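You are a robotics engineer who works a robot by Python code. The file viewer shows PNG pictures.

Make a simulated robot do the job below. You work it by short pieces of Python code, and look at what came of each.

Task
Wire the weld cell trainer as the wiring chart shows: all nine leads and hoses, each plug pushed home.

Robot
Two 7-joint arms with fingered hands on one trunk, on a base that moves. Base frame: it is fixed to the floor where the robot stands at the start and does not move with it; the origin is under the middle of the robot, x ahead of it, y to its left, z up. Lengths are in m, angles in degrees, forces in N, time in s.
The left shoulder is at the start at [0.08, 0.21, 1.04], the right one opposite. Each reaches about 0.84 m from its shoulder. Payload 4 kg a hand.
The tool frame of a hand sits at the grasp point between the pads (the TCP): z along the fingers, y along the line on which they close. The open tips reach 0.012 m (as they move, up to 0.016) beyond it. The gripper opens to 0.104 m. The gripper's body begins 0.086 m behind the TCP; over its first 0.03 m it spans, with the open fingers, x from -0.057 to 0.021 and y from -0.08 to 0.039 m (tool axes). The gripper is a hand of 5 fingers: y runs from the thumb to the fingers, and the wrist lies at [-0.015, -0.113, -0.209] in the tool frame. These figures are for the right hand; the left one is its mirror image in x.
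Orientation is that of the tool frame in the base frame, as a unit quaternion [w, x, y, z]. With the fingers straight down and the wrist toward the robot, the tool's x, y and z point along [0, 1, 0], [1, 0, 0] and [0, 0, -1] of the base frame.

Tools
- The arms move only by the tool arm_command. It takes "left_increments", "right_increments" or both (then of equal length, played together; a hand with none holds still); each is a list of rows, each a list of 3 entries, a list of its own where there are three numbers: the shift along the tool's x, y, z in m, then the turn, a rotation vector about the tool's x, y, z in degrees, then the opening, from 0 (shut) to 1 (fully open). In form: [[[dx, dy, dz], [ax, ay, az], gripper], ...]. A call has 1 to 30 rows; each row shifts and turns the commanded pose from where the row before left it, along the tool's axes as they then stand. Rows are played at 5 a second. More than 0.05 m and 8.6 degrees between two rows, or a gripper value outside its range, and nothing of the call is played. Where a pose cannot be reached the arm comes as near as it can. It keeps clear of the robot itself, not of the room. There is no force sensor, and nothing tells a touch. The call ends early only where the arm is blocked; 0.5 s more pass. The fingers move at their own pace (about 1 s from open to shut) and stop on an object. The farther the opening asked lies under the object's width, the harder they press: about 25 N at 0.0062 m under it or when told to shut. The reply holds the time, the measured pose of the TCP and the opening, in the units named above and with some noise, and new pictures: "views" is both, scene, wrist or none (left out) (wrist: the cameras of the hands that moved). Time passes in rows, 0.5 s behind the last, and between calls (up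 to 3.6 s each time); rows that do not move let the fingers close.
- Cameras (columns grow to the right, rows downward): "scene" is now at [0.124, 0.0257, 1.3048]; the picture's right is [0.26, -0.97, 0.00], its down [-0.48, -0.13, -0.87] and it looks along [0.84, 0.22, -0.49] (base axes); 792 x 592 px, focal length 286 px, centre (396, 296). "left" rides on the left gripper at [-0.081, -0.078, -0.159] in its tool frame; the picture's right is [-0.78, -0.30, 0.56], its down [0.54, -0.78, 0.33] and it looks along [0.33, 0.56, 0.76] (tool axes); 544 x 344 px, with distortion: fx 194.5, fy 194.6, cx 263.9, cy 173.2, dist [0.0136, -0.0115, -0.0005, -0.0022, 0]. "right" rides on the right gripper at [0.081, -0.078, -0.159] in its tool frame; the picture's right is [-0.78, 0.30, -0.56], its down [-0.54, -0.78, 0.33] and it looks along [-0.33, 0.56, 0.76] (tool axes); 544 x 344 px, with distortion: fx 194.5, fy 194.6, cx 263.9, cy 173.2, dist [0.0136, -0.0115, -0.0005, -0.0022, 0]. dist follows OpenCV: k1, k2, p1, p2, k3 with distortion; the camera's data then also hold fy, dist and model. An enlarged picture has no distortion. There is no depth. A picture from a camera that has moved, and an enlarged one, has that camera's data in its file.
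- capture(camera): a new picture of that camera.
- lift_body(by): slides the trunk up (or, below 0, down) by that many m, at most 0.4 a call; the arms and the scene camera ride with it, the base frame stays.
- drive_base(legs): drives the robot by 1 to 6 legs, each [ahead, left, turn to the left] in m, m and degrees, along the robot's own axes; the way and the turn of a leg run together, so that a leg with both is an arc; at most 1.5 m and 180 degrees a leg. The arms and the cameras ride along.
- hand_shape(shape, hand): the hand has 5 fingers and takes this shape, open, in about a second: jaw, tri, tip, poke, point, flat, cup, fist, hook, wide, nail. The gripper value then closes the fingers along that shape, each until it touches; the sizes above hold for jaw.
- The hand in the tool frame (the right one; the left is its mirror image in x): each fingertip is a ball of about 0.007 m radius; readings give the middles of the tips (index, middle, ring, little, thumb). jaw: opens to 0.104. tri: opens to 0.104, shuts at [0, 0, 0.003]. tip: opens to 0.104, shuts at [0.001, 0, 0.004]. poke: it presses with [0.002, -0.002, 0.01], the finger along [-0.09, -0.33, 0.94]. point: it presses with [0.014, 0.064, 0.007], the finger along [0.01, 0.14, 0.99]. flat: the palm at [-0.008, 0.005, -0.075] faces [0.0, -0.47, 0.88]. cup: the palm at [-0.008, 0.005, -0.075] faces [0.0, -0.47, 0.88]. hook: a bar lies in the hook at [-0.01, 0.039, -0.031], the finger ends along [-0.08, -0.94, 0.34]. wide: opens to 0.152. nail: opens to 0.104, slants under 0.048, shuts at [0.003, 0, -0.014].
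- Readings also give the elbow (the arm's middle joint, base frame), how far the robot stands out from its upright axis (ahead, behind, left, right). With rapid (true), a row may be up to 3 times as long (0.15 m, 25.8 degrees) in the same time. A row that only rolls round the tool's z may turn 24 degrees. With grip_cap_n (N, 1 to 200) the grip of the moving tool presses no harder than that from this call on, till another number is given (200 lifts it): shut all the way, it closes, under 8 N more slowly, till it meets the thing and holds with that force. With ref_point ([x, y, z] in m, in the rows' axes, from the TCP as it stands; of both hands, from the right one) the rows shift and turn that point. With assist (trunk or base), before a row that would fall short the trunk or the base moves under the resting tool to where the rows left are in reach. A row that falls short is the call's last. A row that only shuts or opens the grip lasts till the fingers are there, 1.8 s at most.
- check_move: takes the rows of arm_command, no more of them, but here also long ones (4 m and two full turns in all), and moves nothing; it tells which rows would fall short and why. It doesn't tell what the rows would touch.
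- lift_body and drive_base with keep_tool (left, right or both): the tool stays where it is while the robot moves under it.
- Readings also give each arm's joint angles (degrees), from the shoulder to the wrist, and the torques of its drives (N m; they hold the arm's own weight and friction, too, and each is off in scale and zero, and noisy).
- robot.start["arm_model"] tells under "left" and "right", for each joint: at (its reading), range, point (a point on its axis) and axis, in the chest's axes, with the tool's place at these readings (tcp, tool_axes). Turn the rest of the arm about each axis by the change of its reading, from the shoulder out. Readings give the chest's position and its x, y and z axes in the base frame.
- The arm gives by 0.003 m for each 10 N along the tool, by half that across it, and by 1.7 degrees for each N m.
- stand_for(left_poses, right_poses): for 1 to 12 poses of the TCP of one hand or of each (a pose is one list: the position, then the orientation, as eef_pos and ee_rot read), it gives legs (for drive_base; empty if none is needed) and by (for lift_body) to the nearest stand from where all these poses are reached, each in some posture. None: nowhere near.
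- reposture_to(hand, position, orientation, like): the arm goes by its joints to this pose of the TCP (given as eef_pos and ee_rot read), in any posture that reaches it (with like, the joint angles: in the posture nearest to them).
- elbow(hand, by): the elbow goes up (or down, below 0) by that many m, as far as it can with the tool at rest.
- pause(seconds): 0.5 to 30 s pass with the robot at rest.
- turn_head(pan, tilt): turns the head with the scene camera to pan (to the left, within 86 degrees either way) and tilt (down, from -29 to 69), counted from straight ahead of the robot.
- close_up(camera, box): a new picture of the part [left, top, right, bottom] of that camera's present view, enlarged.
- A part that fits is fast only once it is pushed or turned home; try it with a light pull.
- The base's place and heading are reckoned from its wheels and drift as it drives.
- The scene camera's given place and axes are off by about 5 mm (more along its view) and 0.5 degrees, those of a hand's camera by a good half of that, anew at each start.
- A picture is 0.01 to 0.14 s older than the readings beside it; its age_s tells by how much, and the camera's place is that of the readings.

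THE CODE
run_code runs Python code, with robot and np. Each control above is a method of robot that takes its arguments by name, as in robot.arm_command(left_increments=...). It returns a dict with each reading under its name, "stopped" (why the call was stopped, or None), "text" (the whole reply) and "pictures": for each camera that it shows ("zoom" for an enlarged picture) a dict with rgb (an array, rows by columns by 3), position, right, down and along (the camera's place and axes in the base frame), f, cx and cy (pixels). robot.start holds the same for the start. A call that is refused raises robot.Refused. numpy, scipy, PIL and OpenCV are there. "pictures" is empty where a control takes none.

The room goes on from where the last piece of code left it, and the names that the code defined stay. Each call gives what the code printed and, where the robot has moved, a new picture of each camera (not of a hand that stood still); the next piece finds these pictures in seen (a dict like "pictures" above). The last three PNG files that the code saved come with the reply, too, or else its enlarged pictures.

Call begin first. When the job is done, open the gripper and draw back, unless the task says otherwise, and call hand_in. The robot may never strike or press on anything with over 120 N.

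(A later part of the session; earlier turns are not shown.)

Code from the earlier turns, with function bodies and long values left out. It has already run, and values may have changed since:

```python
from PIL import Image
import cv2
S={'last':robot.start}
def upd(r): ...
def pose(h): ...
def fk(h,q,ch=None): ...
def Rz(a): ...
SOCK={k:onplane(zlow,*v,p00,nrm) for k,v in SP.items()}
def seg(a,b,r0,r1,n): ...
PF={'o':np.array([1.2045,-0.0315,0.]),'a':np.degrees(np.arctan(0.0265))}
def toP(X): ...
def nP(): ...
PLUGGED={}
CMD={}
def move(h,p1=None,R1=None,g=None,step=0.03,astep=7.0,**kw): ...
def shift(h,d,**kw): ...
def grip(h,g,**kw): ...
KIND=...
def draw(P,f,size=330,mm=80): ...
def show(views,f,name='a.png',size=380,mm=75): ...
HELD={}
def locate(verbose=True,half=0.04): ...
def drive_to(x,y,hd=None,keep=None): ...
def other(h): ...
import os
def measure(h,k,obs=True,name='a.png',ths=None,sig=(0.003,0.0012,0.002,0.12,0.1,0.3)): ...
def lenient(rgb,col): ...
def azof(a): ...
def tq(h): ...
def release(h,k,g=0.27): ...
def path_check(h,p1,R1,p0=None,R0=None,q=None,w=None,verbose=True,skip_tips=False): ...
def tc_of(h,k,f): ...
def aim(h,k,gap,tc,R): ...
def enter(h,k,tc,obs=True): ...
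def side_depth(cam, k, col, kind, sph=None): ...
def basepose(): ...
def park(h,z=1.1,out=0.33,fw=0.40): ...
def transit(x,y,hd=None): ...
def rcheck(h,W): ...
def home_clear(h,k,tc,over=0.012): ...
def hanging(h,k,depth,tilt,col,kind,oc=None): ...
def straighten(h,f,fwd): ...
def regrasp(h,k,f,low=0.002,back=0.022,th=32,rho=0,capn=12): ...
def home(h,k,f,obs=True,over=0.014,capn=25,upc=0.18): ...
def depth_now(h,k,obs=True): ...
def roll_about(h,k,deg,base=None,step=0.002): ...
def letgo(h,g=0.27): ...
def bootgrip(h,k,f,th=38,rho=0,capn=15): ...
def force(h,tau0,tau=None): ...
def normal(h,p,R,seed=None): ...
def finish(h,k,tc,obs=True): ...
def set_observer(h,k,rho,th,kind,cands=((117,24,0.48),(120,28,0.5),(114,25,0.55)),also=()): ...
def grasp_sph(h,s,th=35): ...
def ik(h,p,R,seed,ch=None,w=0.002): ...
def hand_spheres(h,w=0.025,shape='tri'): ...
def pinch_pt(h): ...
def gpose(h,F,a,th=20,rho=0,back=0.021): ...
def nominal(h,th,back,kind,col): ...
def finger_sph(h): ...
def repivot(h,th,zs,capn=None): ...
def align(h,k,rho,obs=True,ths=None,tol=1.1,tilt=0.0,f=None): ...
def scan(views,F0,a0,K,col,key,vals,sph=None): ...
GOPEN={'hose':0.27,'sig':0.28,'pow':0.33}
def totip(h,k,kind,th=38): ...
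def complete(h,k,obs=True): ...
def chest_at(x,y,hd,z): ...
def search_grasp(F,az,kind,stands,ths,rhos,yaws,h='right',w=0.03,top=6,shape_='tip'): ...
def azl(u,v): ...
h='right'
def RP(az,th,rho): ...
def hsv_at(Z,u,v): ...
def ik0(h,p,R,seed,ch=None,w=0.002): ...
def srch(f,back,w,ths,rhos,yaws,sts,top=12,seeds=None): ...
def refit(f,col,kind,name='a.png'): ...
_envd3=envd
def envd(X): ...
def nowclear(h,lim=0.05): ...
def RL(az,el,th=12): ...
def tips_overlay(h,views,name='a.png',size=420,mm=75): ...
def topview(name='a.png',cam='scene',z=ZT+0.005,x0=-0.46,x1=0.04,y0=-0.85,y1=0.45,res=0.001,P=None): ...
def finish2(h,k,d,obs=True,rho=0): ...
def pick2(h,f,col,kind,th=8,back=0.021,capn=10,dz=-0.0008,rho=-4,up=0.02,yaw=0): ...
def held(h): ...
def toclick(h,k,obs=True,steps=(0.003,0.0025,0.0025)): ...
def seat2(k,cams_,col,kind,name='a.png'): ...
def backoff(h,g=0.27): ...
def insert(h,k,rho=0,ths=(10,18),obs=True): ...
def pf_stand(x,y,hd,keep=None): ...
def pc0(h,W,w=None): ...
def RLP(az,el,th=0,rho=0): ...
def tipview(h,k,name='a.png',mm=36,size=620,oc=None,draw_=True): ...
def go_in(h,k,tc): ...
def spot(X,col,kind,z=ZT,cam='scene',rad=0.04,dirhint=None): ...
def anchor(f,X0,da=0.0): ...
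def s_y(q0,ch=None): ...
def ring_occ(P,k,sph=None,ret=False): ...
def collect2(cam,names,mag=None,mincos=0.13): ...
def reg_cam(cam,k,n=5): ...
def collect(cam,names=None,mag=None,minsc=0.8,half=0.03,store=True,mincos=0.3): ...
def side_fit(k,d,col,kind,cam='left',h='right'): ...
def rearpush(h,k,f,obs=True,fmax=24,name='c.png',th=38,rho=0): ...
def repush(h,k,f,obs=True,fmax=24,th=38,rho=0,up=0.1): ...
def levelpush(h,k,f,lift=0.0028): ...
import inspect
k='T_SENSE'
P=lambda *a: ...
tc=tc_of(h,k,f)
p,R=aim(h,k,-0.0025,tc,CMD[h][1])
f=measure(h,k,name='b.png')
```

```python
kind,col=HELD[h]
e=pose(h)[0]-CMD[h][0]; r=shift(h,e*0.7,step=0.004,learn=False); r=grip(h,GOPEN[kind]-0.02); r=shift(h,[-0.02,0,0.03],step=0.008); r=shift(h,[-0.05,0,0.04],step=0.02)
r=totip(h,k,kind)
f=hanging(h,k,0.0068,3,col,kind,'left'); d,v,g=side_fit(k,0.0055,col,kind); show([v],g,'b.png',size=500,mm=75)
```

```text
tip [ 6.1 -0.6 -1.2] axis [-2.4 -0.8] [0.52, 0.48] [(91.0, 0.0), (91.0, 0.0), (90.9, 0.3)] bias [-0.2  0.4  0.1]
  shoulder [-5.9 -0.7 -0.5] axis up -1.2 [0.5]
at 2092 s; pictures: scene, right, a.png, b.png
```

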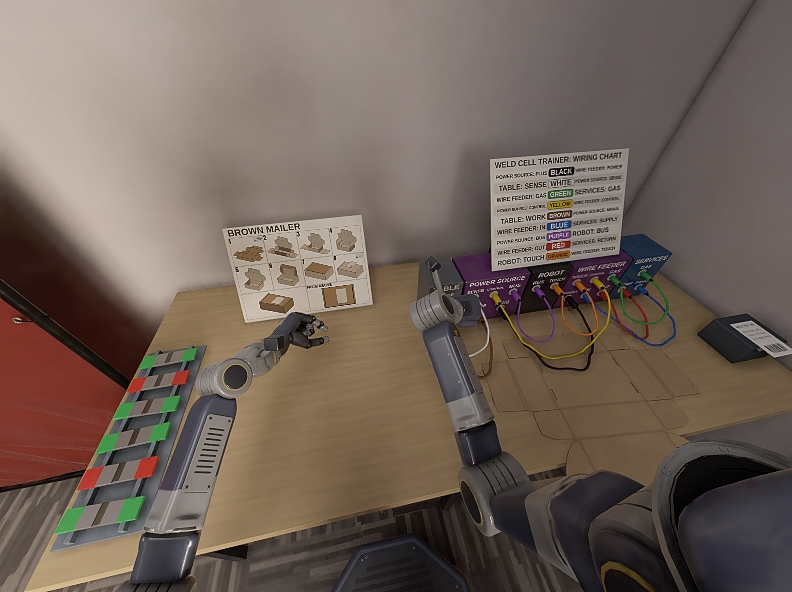

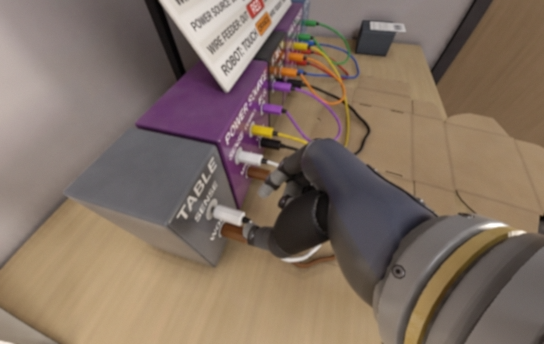

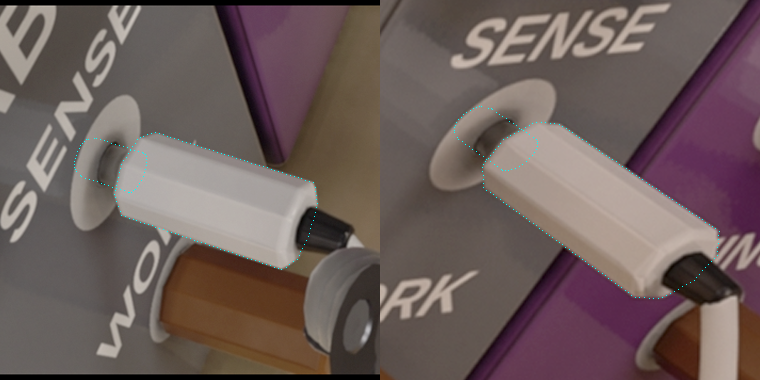

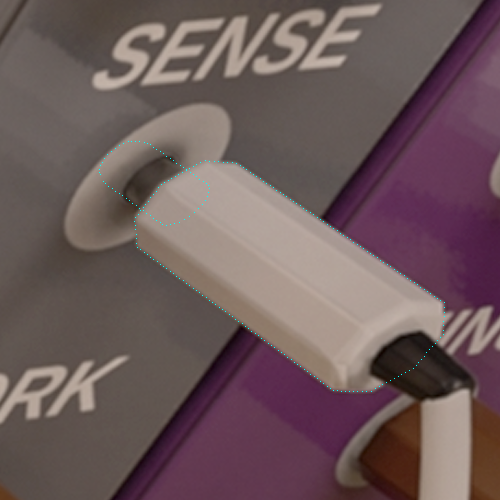

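```python
f['bias']=f['bias']+np.array([0,0,0.0012]); K=KIND[kind]
bootgrip(h,k,f); tau0=np.array(S['last'][h+'_joint torques']); Rp=Rz(PF['a'])
lat=SOCK[k]-(f['F']-K['L']*f['a']); lat-=nP()*(lat@nP()); print('lat',lat*1000)
d,v,g=side_fit(k,0.0058,col,kind); print(); ims=[draw(v,g,320,85)]
for dv in (nP()*0.004+0.6*lat,Rp@[0.005,0.0008,0.0005],Rp@[0.004,0.0008,0.0005]):
    r=shift(h,dv,step=0.002,learn=False); Fo=force(h,tau0); d,v,g=side_fit(k,max(0.001,-d/1000),col,kind); print('F',Fo,((pose(h)[0]-CMD[h][0])*1000).round(1),S['last'][h+'_grip_width']); ims.append(draw(v,g,320,85))
    if Fo[0]>18 or Fo[2]<-4.5: break
Image.fromarray(np.hstack(ims)).save('c.png')
```

```text
landed [ 0.  -0.7 -0.5]
w 0.0
lat [ 0.0174 -1.4542  0.5925]
  shoulder [-5.5 -1.3 -1.1] axis up -0.6 [0.54] 
  shoulder [-5.2 -1.2 -1. ] axis up -1.0 [0.55] F [ 6.9 -0.9 -0.7] [-3.5  0.2  1.4] 0.0
  shoulder [-4.2 -1.1 -1. ] axis up -0.4 [0.56] F [11.8  0.2 -0.7] [-5.5 -0.6 -0.2] 0.0
  shoulder [-0.5 -1.2 -0.8] axis up -0.3 [0.51] F [9.  1.8 0.2] [-3.4 -2.2 -0.2] 0.0
at 2100 s; pictures: scene, right, c.png
```

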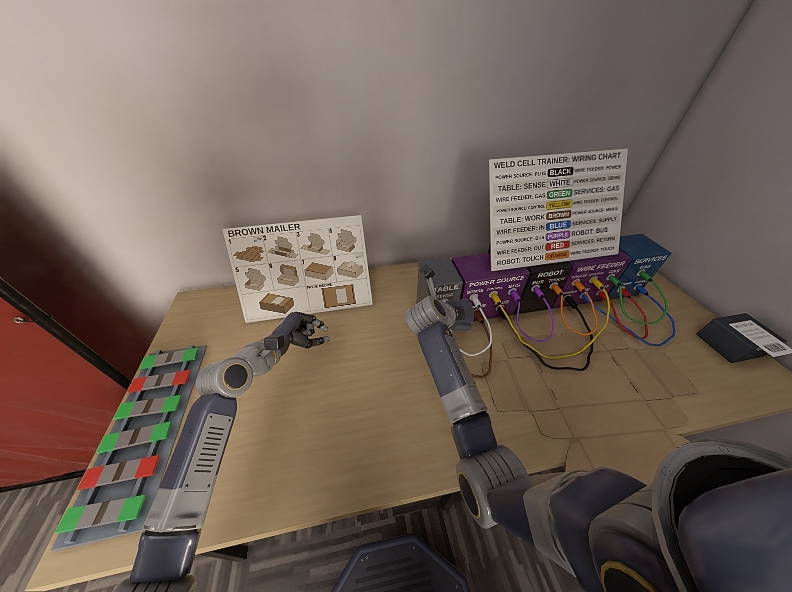

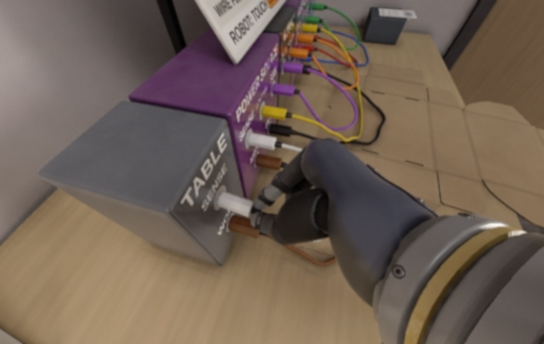

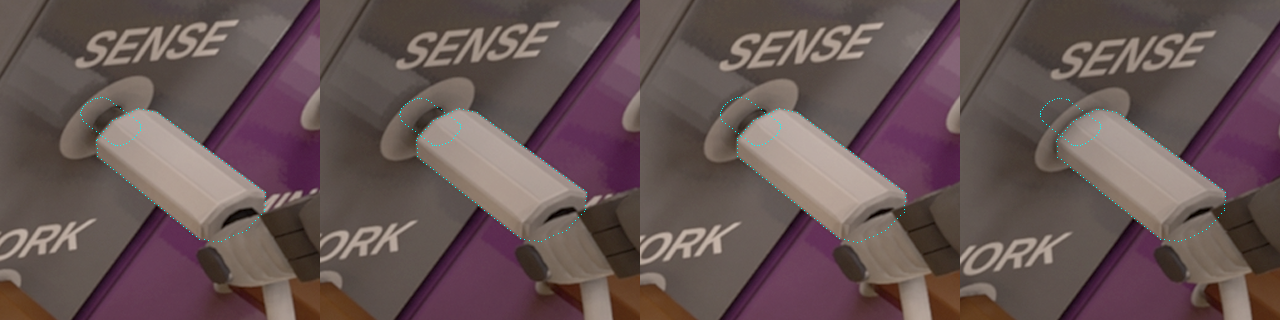

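```python
ims=[]
for dv in ([0.004,0.001,0.0005],[0.004,0.001,0.0004],[0.003,0.0008,0.0003]):
    r=shift(h,Rp@dv,step=0.002,learn=False); Fo=force(h,tau0); d,v,g=side_fit(k,0.001,col,kind); print('F',Fo,((pose(h)[0]-CMD[h][0])*1000).round(1),S['last'][h+'_grip_width']); ims.append(draw(v,g,320,85))
    if Fo[0]>18 or Fo[2]<-4.5: break
Image.fromarray(np.hstack(ims)).save('c.png'); backoff(h,GOPEN[kind]); PLUGGED[k]='white'
f1=seat2(k,['right','left'],'white','sig')
```

```text
shoulder [-0.4 -0.3 -0.3] axis up 0.3 [0.49] F [14.5  2.4  0. ] [-6.4 -3.3  1.3] 0.0
  shoulder [-0.5 -0.1 -0.2] axis up 0.4 [0.49] F [17.1  3.4  0.6] [-10.9  -5.8   1.1] 0.0
  shoulder [-0.3 -0.7 -0.5] axis up -1.1 [0.49] F [21.2  5.3  0.3] [-13.1  -7.4   0.3] 0.0
  relaxed lag [2.5 2.7 0.3]
T_SENSE shoulder (in,left,up) mm [0.5 0.  0.1] axis left,up [-0.4 -0. ] [0.45, 0.39] (75.4, 0.0)
at 2107 s; pictures: scene, right, c.png, a.png
```

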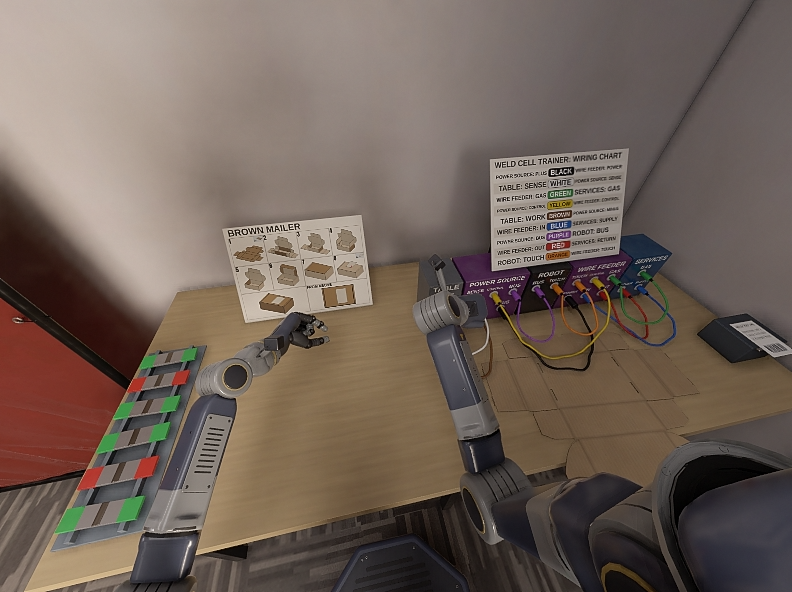

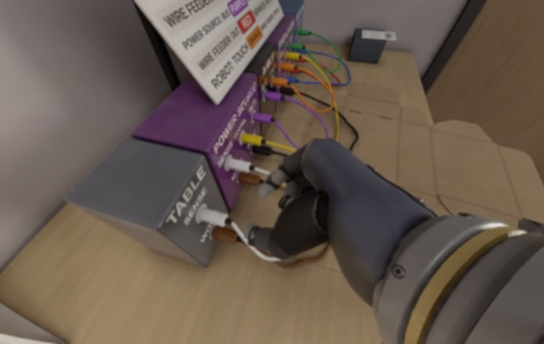

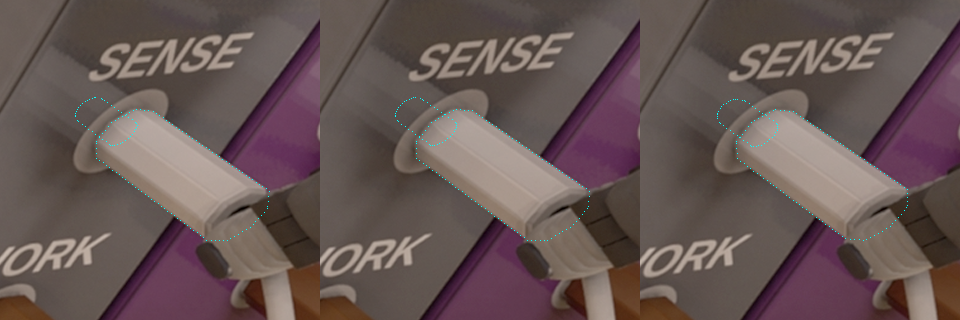

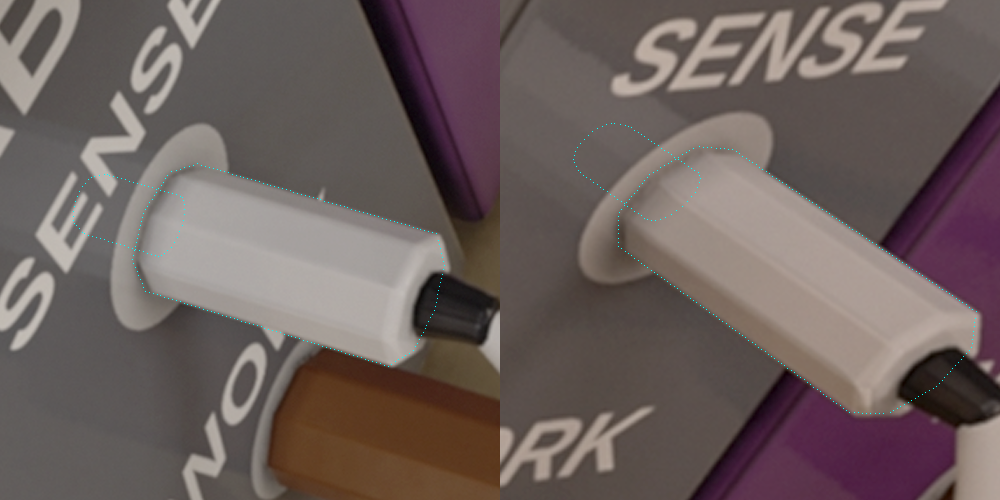

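```python
KOF=lambda c:'pow' if c in('black','brown') else 'hose' if c in('blue','red','green') else 'sig'
print({kk:toP(SOCK[kk])[0].round(3).tolist() for kk in PLUGGED})
nowclear('right',0.2); nowclear('left',0.2)
```

```text
{'S_SUPPLY': [-0.0, -0.702, 0.902], 'WF_IN': [-0.0, -0.494, 0.902], 'S_RETURN': [-0.0, -0.635, 0.902], 'WF_OUT': [0.0, -0.556, 0.902], 'WF_POWER': [0.0, -0.432, 0.902], 'PS_PLUS': [-0.0, -0.194, 0.902], 'WF_TOUCH': [-0.0, -0.432, 0.969], 'R_TOUCH': [-0.0, -0.355, 0.969], 'S_GAS': [0.0, -0.668, 0.969], 'WF_GAS': [0.0, -0.556, 0.969], 'PS_MINUS': [-0.0, -0.115, 0.902], 'T_WORK': [0.0, -0.0, 0.902], 'R_BUS': [-0.0, -0.293, 0.969], 'PS_BUS': [-0.0, -0.216, 0.969], 'WF_CONTROL': [0.0, -0.494, 0.969], 'PS_CONTROL': [0.0, -0.155, 0.969], 'PS_SENSE': [0.0, -0.093, 0.969], 'T_SENSE': [0.0, 0.0, 0.969]}
now [[-0.087 -0.001  1.034]] q [-12.  25.   3.  93. -43. -86. 102.] {'table': 0.139, 'card': 0.172, 'panel': 0.078, 'chart': 0.153, 'plugs': 0.059}
now [[-0.093  0.338  1.02 ]] q [ 48.  22. -57.  92.  51. -42.  15.] {'table': 0.151}
at 2107 s; pictures: none, as the robot has not moved
```

```python
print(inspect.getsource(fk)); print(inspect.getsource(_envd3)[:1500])
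r=shift('right',[-0.035,0,0.02],step=0.02); r=shift('left',[-0.015,0,0.012],step=0.02)
def sweepclear(dx,dy):
    out={}
    for hh in ('left','right'):
        p,R=pose(hh); q=np.array(S['last'][hh+'_joint angles']); s=hand_spheres(hh,max(0.015,S['last'][hh+'_grip_width']),S['last'][hh+'_shape'])
        X=p+s[:,:3]@R.T; rr=s[:,3]; pts=fk(hh,q,None)[2]; a=np.array(seg(pts[1],pts[3],0.05,0.05,5)+seg(pts[3],pts[5],0.05,0.04,7)); X=np.r_[X,a[:,:3]]+[dx,dy,0]; rr=np.r_[rr,a[:,3]]
        out[hh]={kk:round(float((v-rr).min()),3) for kk,v in envd(X).items() if (v-rr).min()<0.12}
    return out
for dy in np.arange(0,-0.76,-0.125): print(round(dy,3),sweepclear(-0.005,dy))
for kk in ('T_SENSE','T_WORK','PS_SENSE','PS_MINUS'):
    f=seat2(kk,['right','left'],PLUGGED[kk],KOF(PLUGGED[kk]),name=kk+'.png')
Image.fromarray(np.vstack([cv2.resize(np.array(Image.open(kk+'.png')),(700,350)) for kk in ('T_SENSE','T_WORK','PS_SENSE','PS_MINUS')])).save('a.png')
```

```text
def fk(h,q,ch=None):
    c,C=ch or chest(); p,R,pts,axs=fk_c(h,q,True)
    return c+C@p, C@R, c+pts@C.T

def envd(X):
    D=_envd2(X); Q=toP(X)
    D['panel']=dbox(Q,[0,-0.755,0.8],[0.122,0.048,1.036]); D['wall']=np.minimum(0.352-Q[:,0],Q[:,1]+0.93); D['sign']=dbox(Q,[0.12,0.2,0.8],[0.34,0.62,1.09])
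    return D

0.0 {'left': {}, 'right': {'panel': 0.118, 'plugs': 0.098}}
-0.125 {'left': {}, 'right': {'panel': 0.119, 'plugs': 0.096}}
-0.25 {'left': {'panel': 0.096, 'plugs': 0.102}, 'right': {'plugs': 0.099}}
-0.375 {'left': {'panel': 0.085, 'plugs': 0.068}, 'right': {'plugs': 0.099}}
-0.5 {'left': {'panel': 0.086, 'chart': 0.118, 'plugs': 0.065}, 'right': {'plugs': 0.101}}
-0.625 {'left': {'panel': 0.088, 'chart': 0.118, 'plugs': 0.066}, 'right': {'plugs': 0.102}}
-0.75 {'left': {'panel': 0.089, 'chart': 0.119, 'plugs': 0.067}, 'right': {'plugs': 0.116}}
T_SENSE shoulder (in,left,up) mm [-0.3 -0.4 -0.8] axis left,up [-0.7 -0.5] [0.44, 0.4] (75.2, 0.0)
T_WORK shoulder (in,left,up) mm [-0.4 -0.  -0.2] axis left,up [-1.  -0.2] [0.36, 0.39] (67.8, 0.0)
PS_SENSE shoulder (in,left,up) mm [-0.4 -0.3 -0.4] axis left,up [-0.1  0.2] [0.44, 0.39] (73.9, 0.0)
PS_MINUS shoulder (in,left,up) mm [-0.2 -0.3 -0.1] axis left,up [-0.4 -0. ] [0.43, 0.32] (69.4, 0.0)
at 2109 s; pictures: scene, right, left, PS_SENSE.png, PS_MINUS.png, a.png
```

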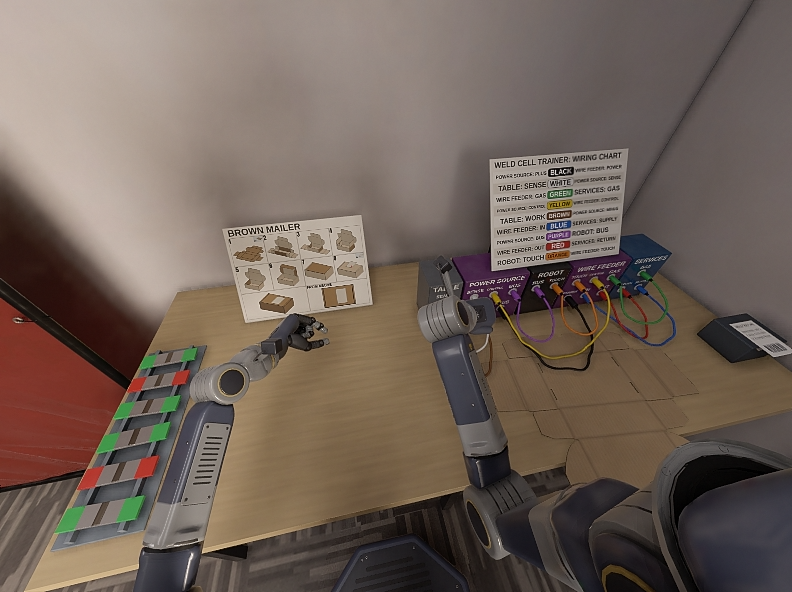

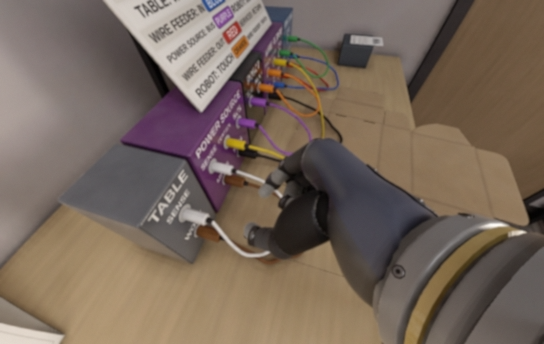

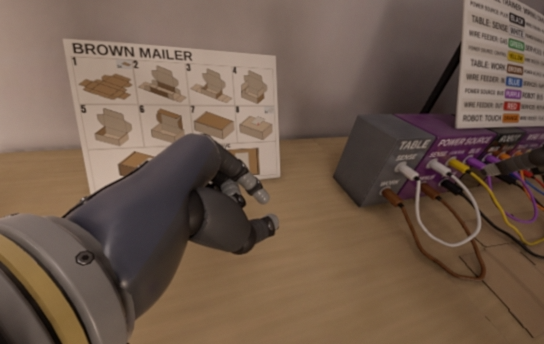

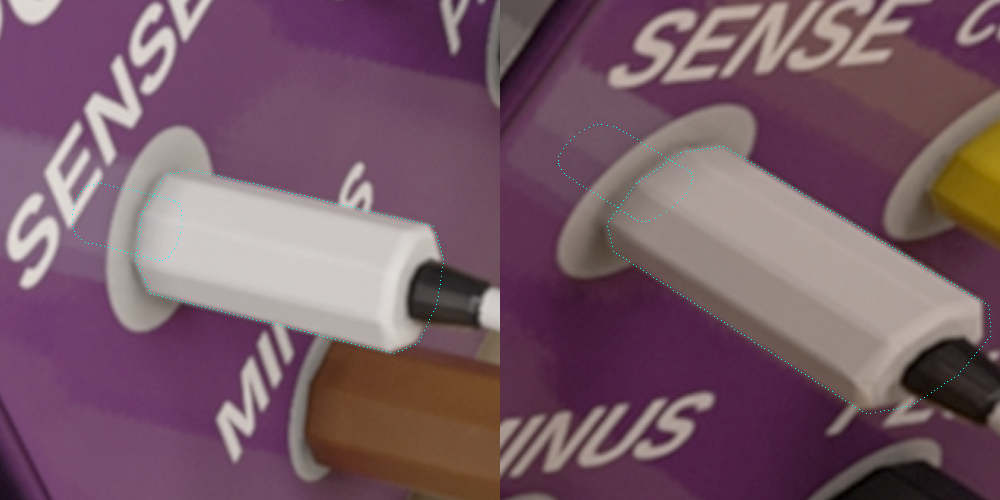

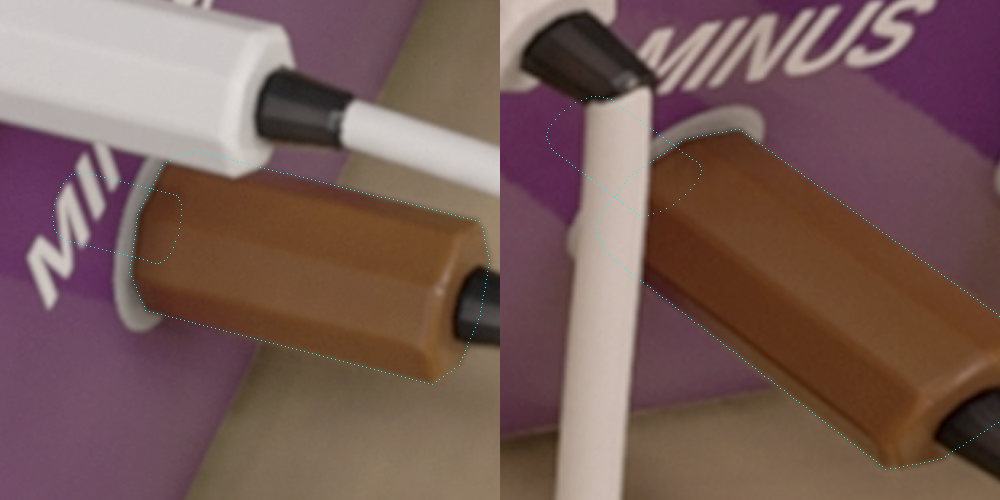

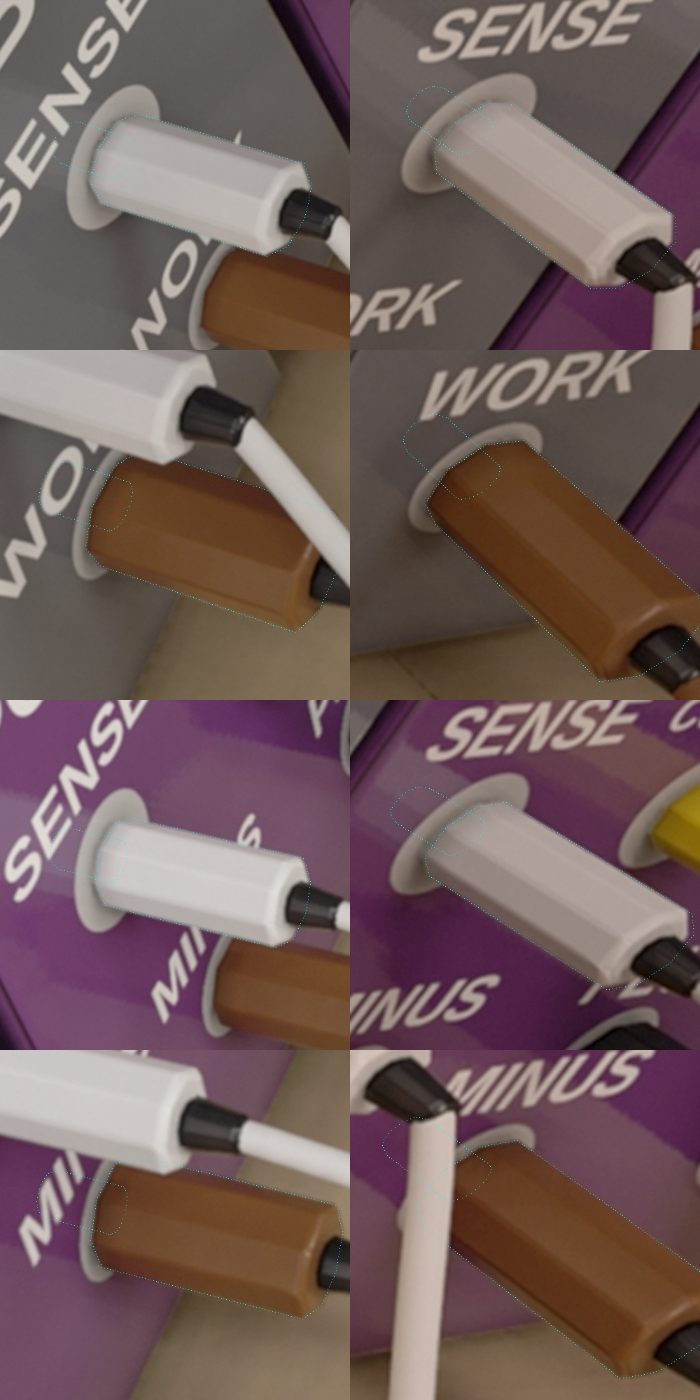

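```python
RES={}
def check(ks,name):
    ims=[]
    for kk in ks:
        f=seat2(kk,['right','left'],PLUGGED[kk],KOF(PLUGGED[kk]),name='/tmp/_s.png'); im=np.array(Image.open('/tmp/_s.png')); os.remove('/tmp/_s.png')
        RES[kk]=(Rz(PF['a']).T@(f['F']-SOCK[kk])*1000).round(1)[0]; ims.append(cv2.resize(im,(700,350),interpolation=cv2.INTER_AREA))
    if len(ims)%2: ims.append(np.zeros_like(ims[0]))
    Image.fromarray(np.vstack([np.hstack(ims[i:i+2]) for i in range(0,len(ims),2)])).save(name)
import os
r=drive_to(0.54,0.21-0.15); locate(); check(['PS_CONTROL','PS_PLUS','PS_BUS'],'a.png')
r=drive_to(0.535,0.21-0.29); locate(); check(['R_BUS','R_TOUCH'],'b.png'); nowclear('left',0.1); nowclear('right',0.1)
```

```text
base [0.5338, 0.0625, -0.2]
located 12 shift [0.2 0.5] -0.02 dz 0.0 res 1.2 {'o': array([ 1.2231, -0.0531,  0.    ]), 'a': np.float64(0.6716141126104881)}
PS_CONTROL shoulder (in,left,up) mm [-0.4 -0.8 -0.5] axis left,up [-2.2 -1.2] [0.51, 0.46] (92.2, 0.0)
PS_PLUS shoulder (in,left,up) mm [-0.2  0.5  1. ] axis left,up [1.2 3.2] [0.39, 0.35] (65.3, 0.0)
PS_BUS shoulder (in,left,up) mm [-0.1 -0.2 -0.5] axis left,up [-0.2 -0.4] [0.48, 0.45] (84.1, 0.0)
base [0.5387, -0.0749, -0.4]
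located 14 shift [-0.2 -0. ] -0.05 dz 0.2 res 0.8 {'o': array([ 1.2229, -0.0532,  0.    ]), 'a': np.float64(0.6219554483332986)}
R_BUS shoulder (in,left,up) mm [ 0.  -0.2 -0.6] axis left,up [-0.5 -0.3] [0.55, 0.47] (97.2, 0.0)
R_TOUCH shoulder (in,left,up) mm [-0.2 -0.4 -0.9] axis left,up [-1.2 -0.9] [0.53, 0.41] (89.4, 0.0)
now [[-0.124  0.053  1.034]] q [ 50.  19. -57.  97.  48. -46.  17.] {'panel': 0.093, 'plugs': 0.087}
now [[-0.136 -0.286  1.053]] q [-13.  22.   3. 102. -43. -90.  98.] {}
at 2112 s; pictures: scene, right, left, a.png, b.png
```

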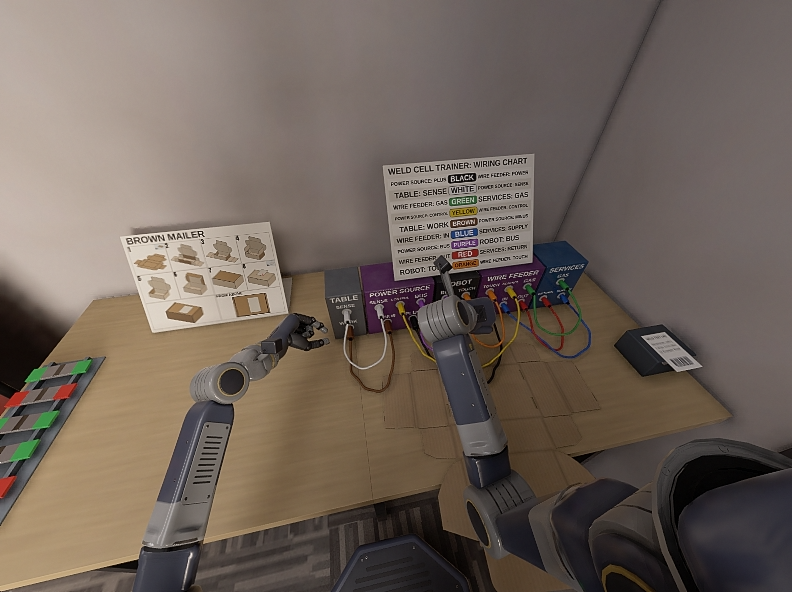

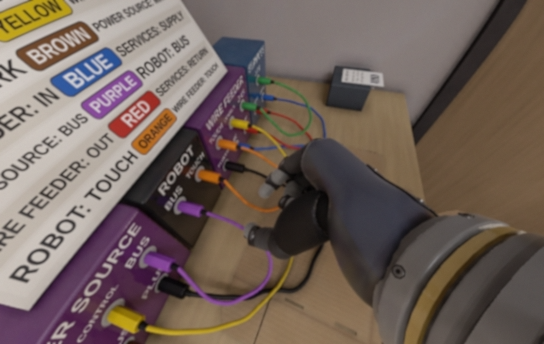

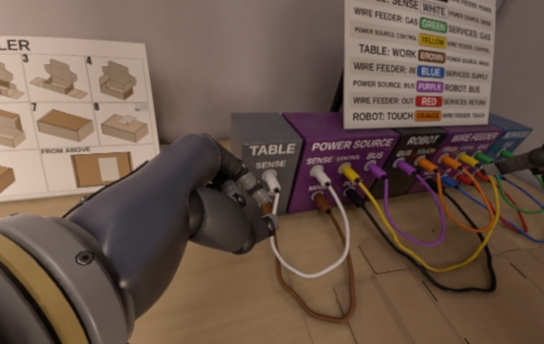

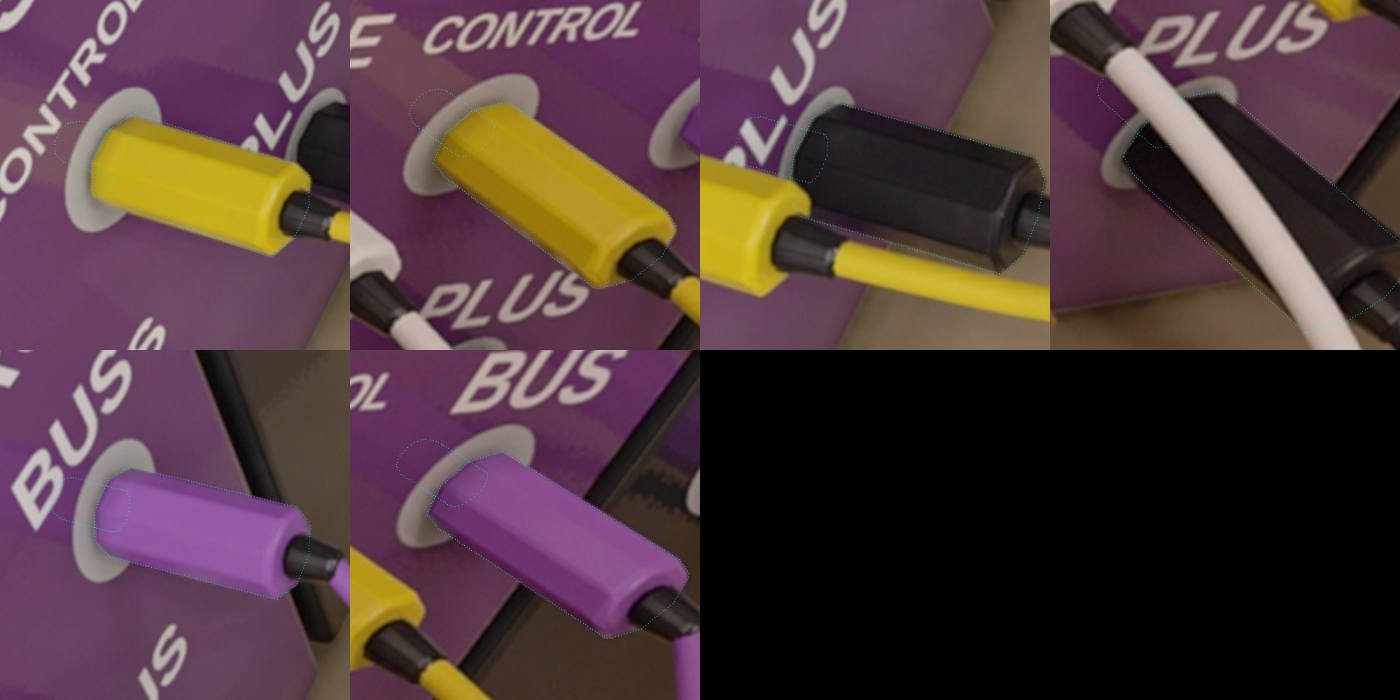

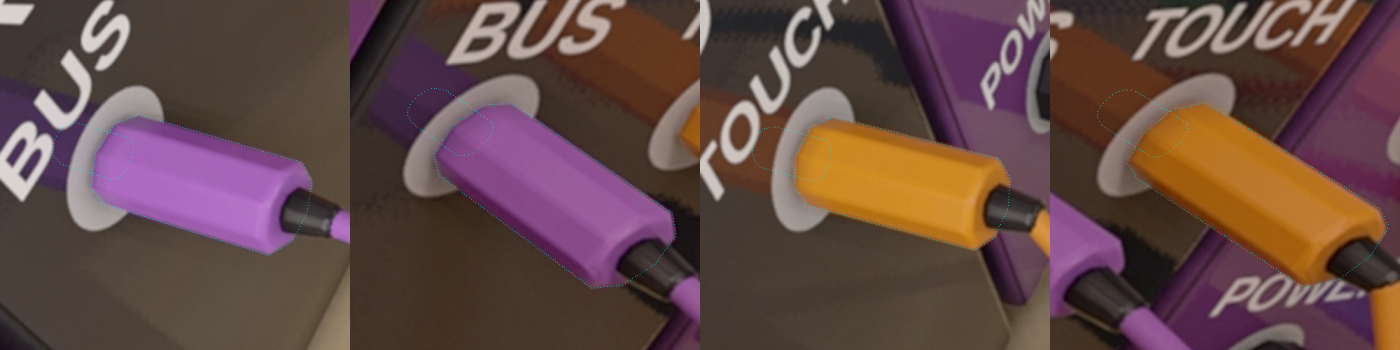

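```python
r=drive_to(0.54,0.21-0.44); locate(); check(['WF_TOUCH','WF_POWER','WF_CONTROL','WF_IN'],'a.png'); nowclear('left',0.1)
r=drive_to(0.545,0.21-0.54); locate(); check(['WF_IN','WF_GAS','WF_OUT'],'b.png'); nowclear('left',0.1)
r=drive_to(0.545,0.21-0.65); locate(); check(['S_RETURN','S_GAS','S_SUPPLY'],'c.png'); nowclear('left',0.1); nowclear('right',0.15)
```

```text
base [0.5401, -0.2263, -0.6]
located 13 shift [-0.2 -0.8] -0.01 dz 0.2 res 0.9 {'o': array([ 1.2227, -0.0539,  0.    ]), 'a': np.float64(0.6164092526149921)}
WF_TOUCH shoulder (in,left,up) mm [-0.2 -0.1 -0.9] axis left,up [-1.2  0. ] [0.52, 0.44] (90.3, 0.0)
WF_POWER shoulder (in,left,up) mm [-0.4 -0.1 -0.6] axis left,up [-0.4 -0.1] [0.46, 0.32] (68.4, 0.0)
WF_CONTROL shoulder (in,left,up) mm [-0.1 -0.5 -0.7] axis left,up [-0.9 -0.5] [0.48, 0.47] (90.2, 0.0)
WF_IN shoulder (in,left,up) mm [-0.5  0.1  0. ] axis left,up [-0.2  0.3] [0.46, 0.41] (82.9, 0.0)
now [[-0.125 -0.1    1.033]] q [ 50.  19. -57.  97.  48. -46.  17.] {'panel': 0.091, 'plugs': 0.073}
base [0.551, -0.3323, -0.8]
located 8 shift [-0.1  2.2] 0.02 dz 0.4 res 0.5 {'o': array([ 1.2226, -0.0517,  0.    ]), 'a': np.float64(0.6398881082641739)}
WF_IN shoulder (in,left,up) mm [-0.2 -0.7 -0.2] axis left,up [-2.3 -0.7] [0.31, 0.4] (63.4, 0.0)
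WF_GAS shoulder (in,left,up) mm [-0.2  0.3  0. ] axis left,up [0.6 0.5] [0.51, 0.43] (88.8, 0.0)
WF_OUT shoulder (in,left,up) mm [-0.2  0.  -0.6] axis left,up [-1. -0.] [0.48, 0.44] (85.8, 0.0)
now [[-0.121 -0.206  1.033]] q [ 50.  19. -57.  97.  48. -46.  17.] {'panel': 0.087, 'plugs': 0.067}
base [0.5446, -0.4399, -0.9]
located 10 shift [ 0.5 -0.1] -0.02 dz 0.7 res 0.4 {'o': array([ 1.2231, -0.0518,  0.    ]), 'a': np.float64(0.6154928741289853)}
S_RETURN shoulder (in,left,up) mm [-0.7  0.1 -0.2] axis left,up [0.7 0.8] [0.54, 0.26] (74.2, 0.0)
S_GAS shoulder (in,left,up) mm [-0.2  0.1  0. ] axis left,up [0.3 0.4] [0.5, 0.43] (88.9, 0.0)
S_SUPPLY shoulder (in,left,up) mm [-1.2 -1.8 -1.1] axis left,up [-3.6 -1.7] [0.29, 0.43] (62.3, 0.0)
now [[-0.128 -0.313  1.033]] q [ 50.  19. -57.  97.  48. -46.  17.] {'panel': 0.094, 'plugs': 0.074}
now [[-0.141 -0.65   1.053]] q [-13.  22.   3. 102. -43. -90.  98.] {'table': 0.146, 'card': 0.124, 'panel': 0.132, 'plugs': 0.105}
at 2118 s; pictures: scene, right, left, a.png, b.png, c.png
```

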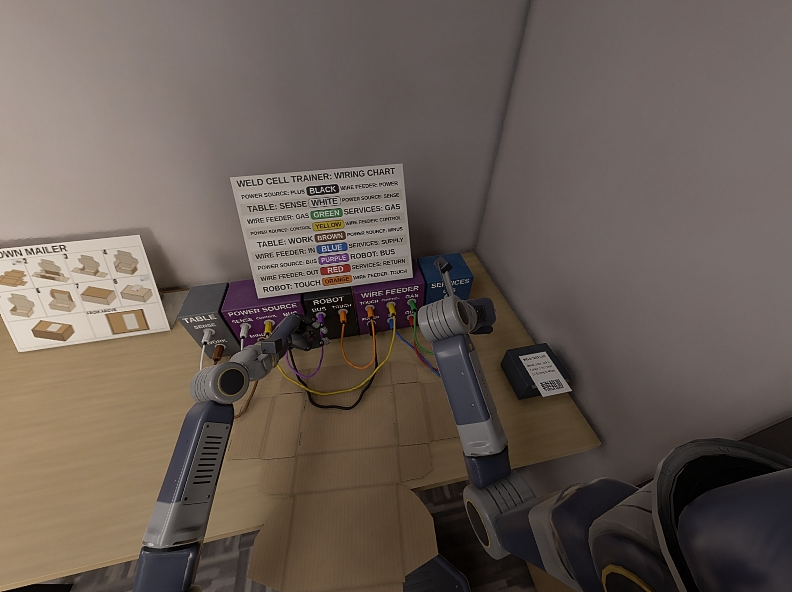

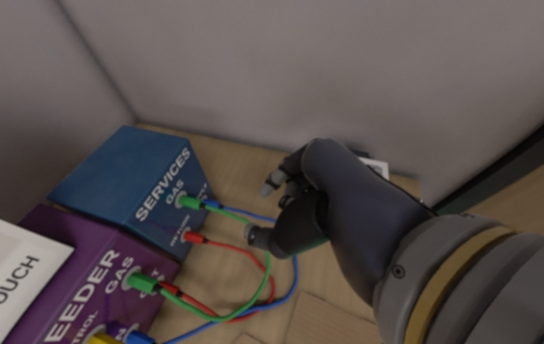

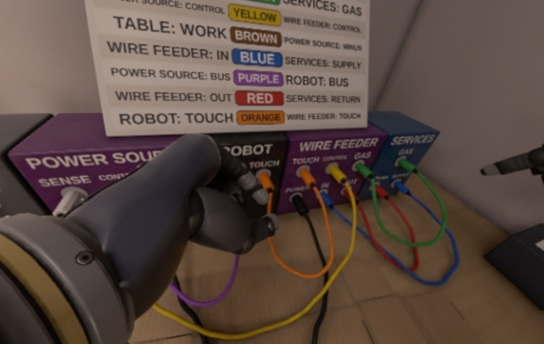

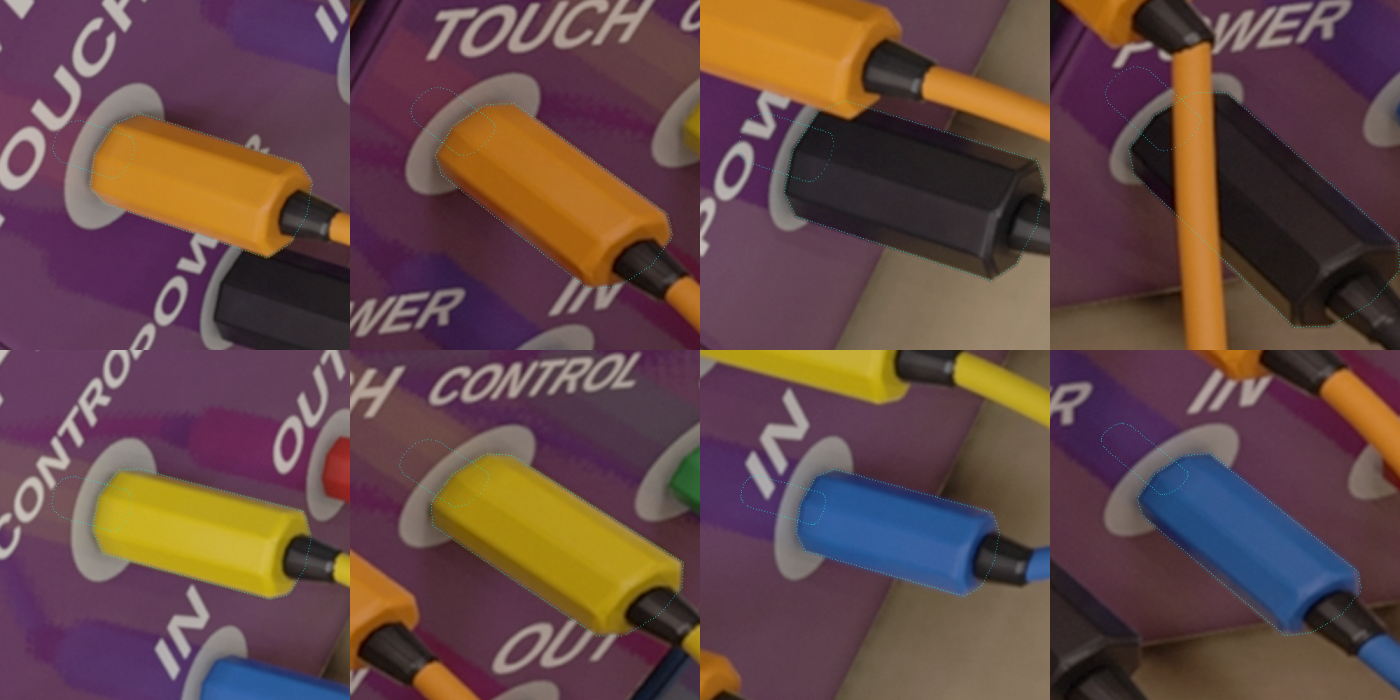

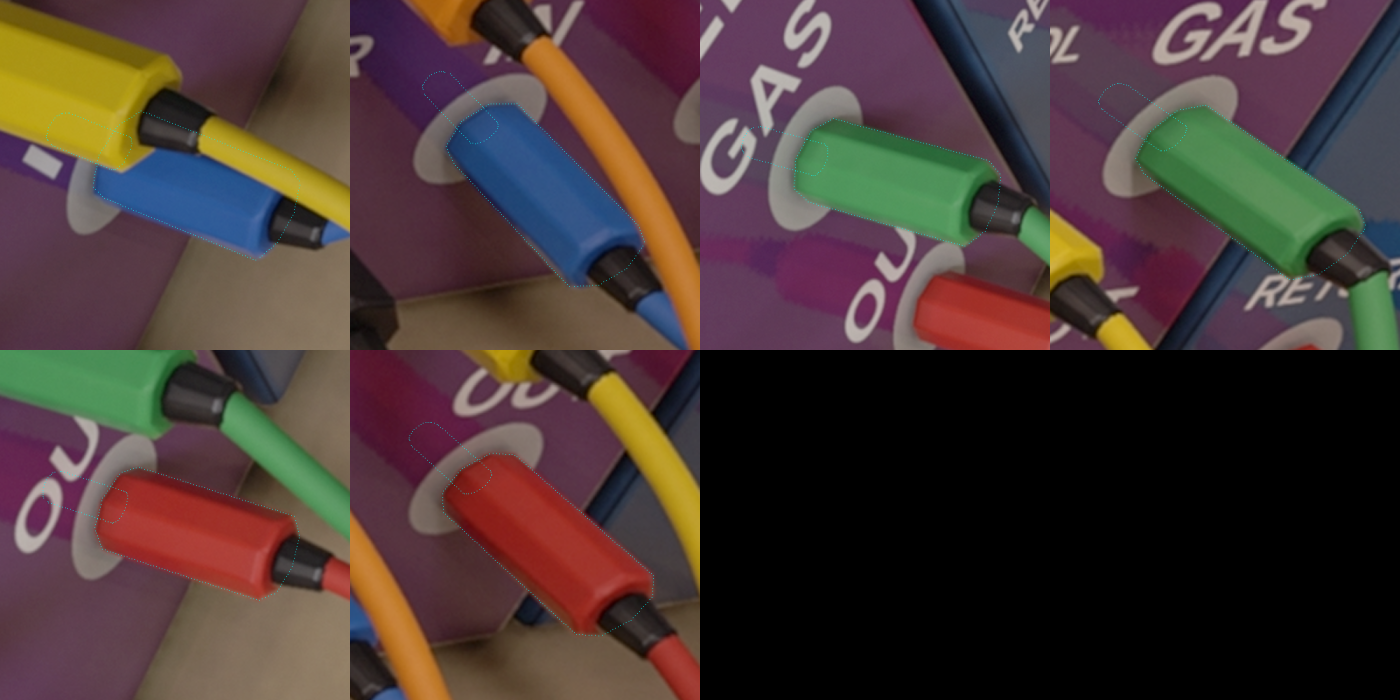

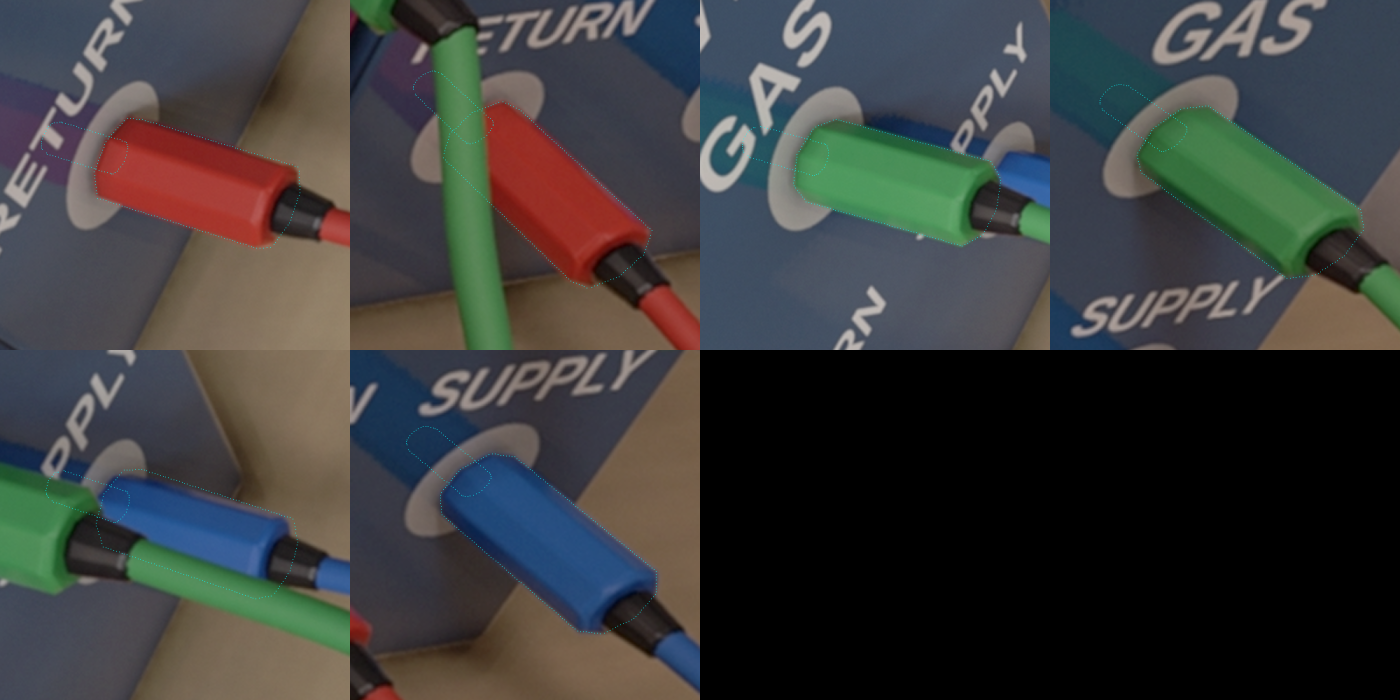

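```python
print(sweepclear(0,-0.07))
r=drive_to(0.545,0.21-0.715); locate(); check(['S_RETURN','S_SUPPLY','S_RETURN','S_SUPPLY'],'c.png'); nowclear('left',0.1); nowclear('right',0.15)
```

```text
{'left': {'panel': 0.095, 'plugs': 0.073}, 'right': {'plugs': 0.11}}
base [0.5428, -0.5017, -0.3]
located 12 shift [-0.7  1.8] 0.02 dz 0.5 res 0.7 {'o': array([ 1.2224, -0.0501,  0.    ]), 'a': np.float64(0.6322165675687963)}
S_RETURN shoulder (in,left,up) mm [-0.7 -0.1 -0.3] axis left,up [0.2 1.2] [0.54, 0.42] (91.5, 0.0)
S_SUPPLY shoulder (in,left,up) mm [-0.3  0.  -0.4] axis left,up [-0.4  0.1] [0.49, 0.45] (88.9, 0.0)
S_RETURN shoulder (in,left,up) mm [-0.7 -0.1 -0.2] axis left,up [0.2 1.1] [0.55, 0.42] (92.2, 0.0)
S_SUPPLY shoulder (in,left,up) mm [-0.4  0.1 -0.2] axis left,up [-0.4  0. ] [0.49, 0.44] (88.6, 0.0)
now [[-0.128 -0.38   1.033]] q [ 50.  19. -57.  97.  48. -46.  17.] {'panel': 0.094, 'plugs': 0.072}
now [[-0.141 -0.716  1.053]] q [-13.  22.   3. 102. -43. -90.  98.] {'table': 0.146, 'card': 0.125, 'panel': 0.132, 'printer': 0.13, 'plugs': 0.108}
at 2119 s; pictures: scene, right, left, c.png
```

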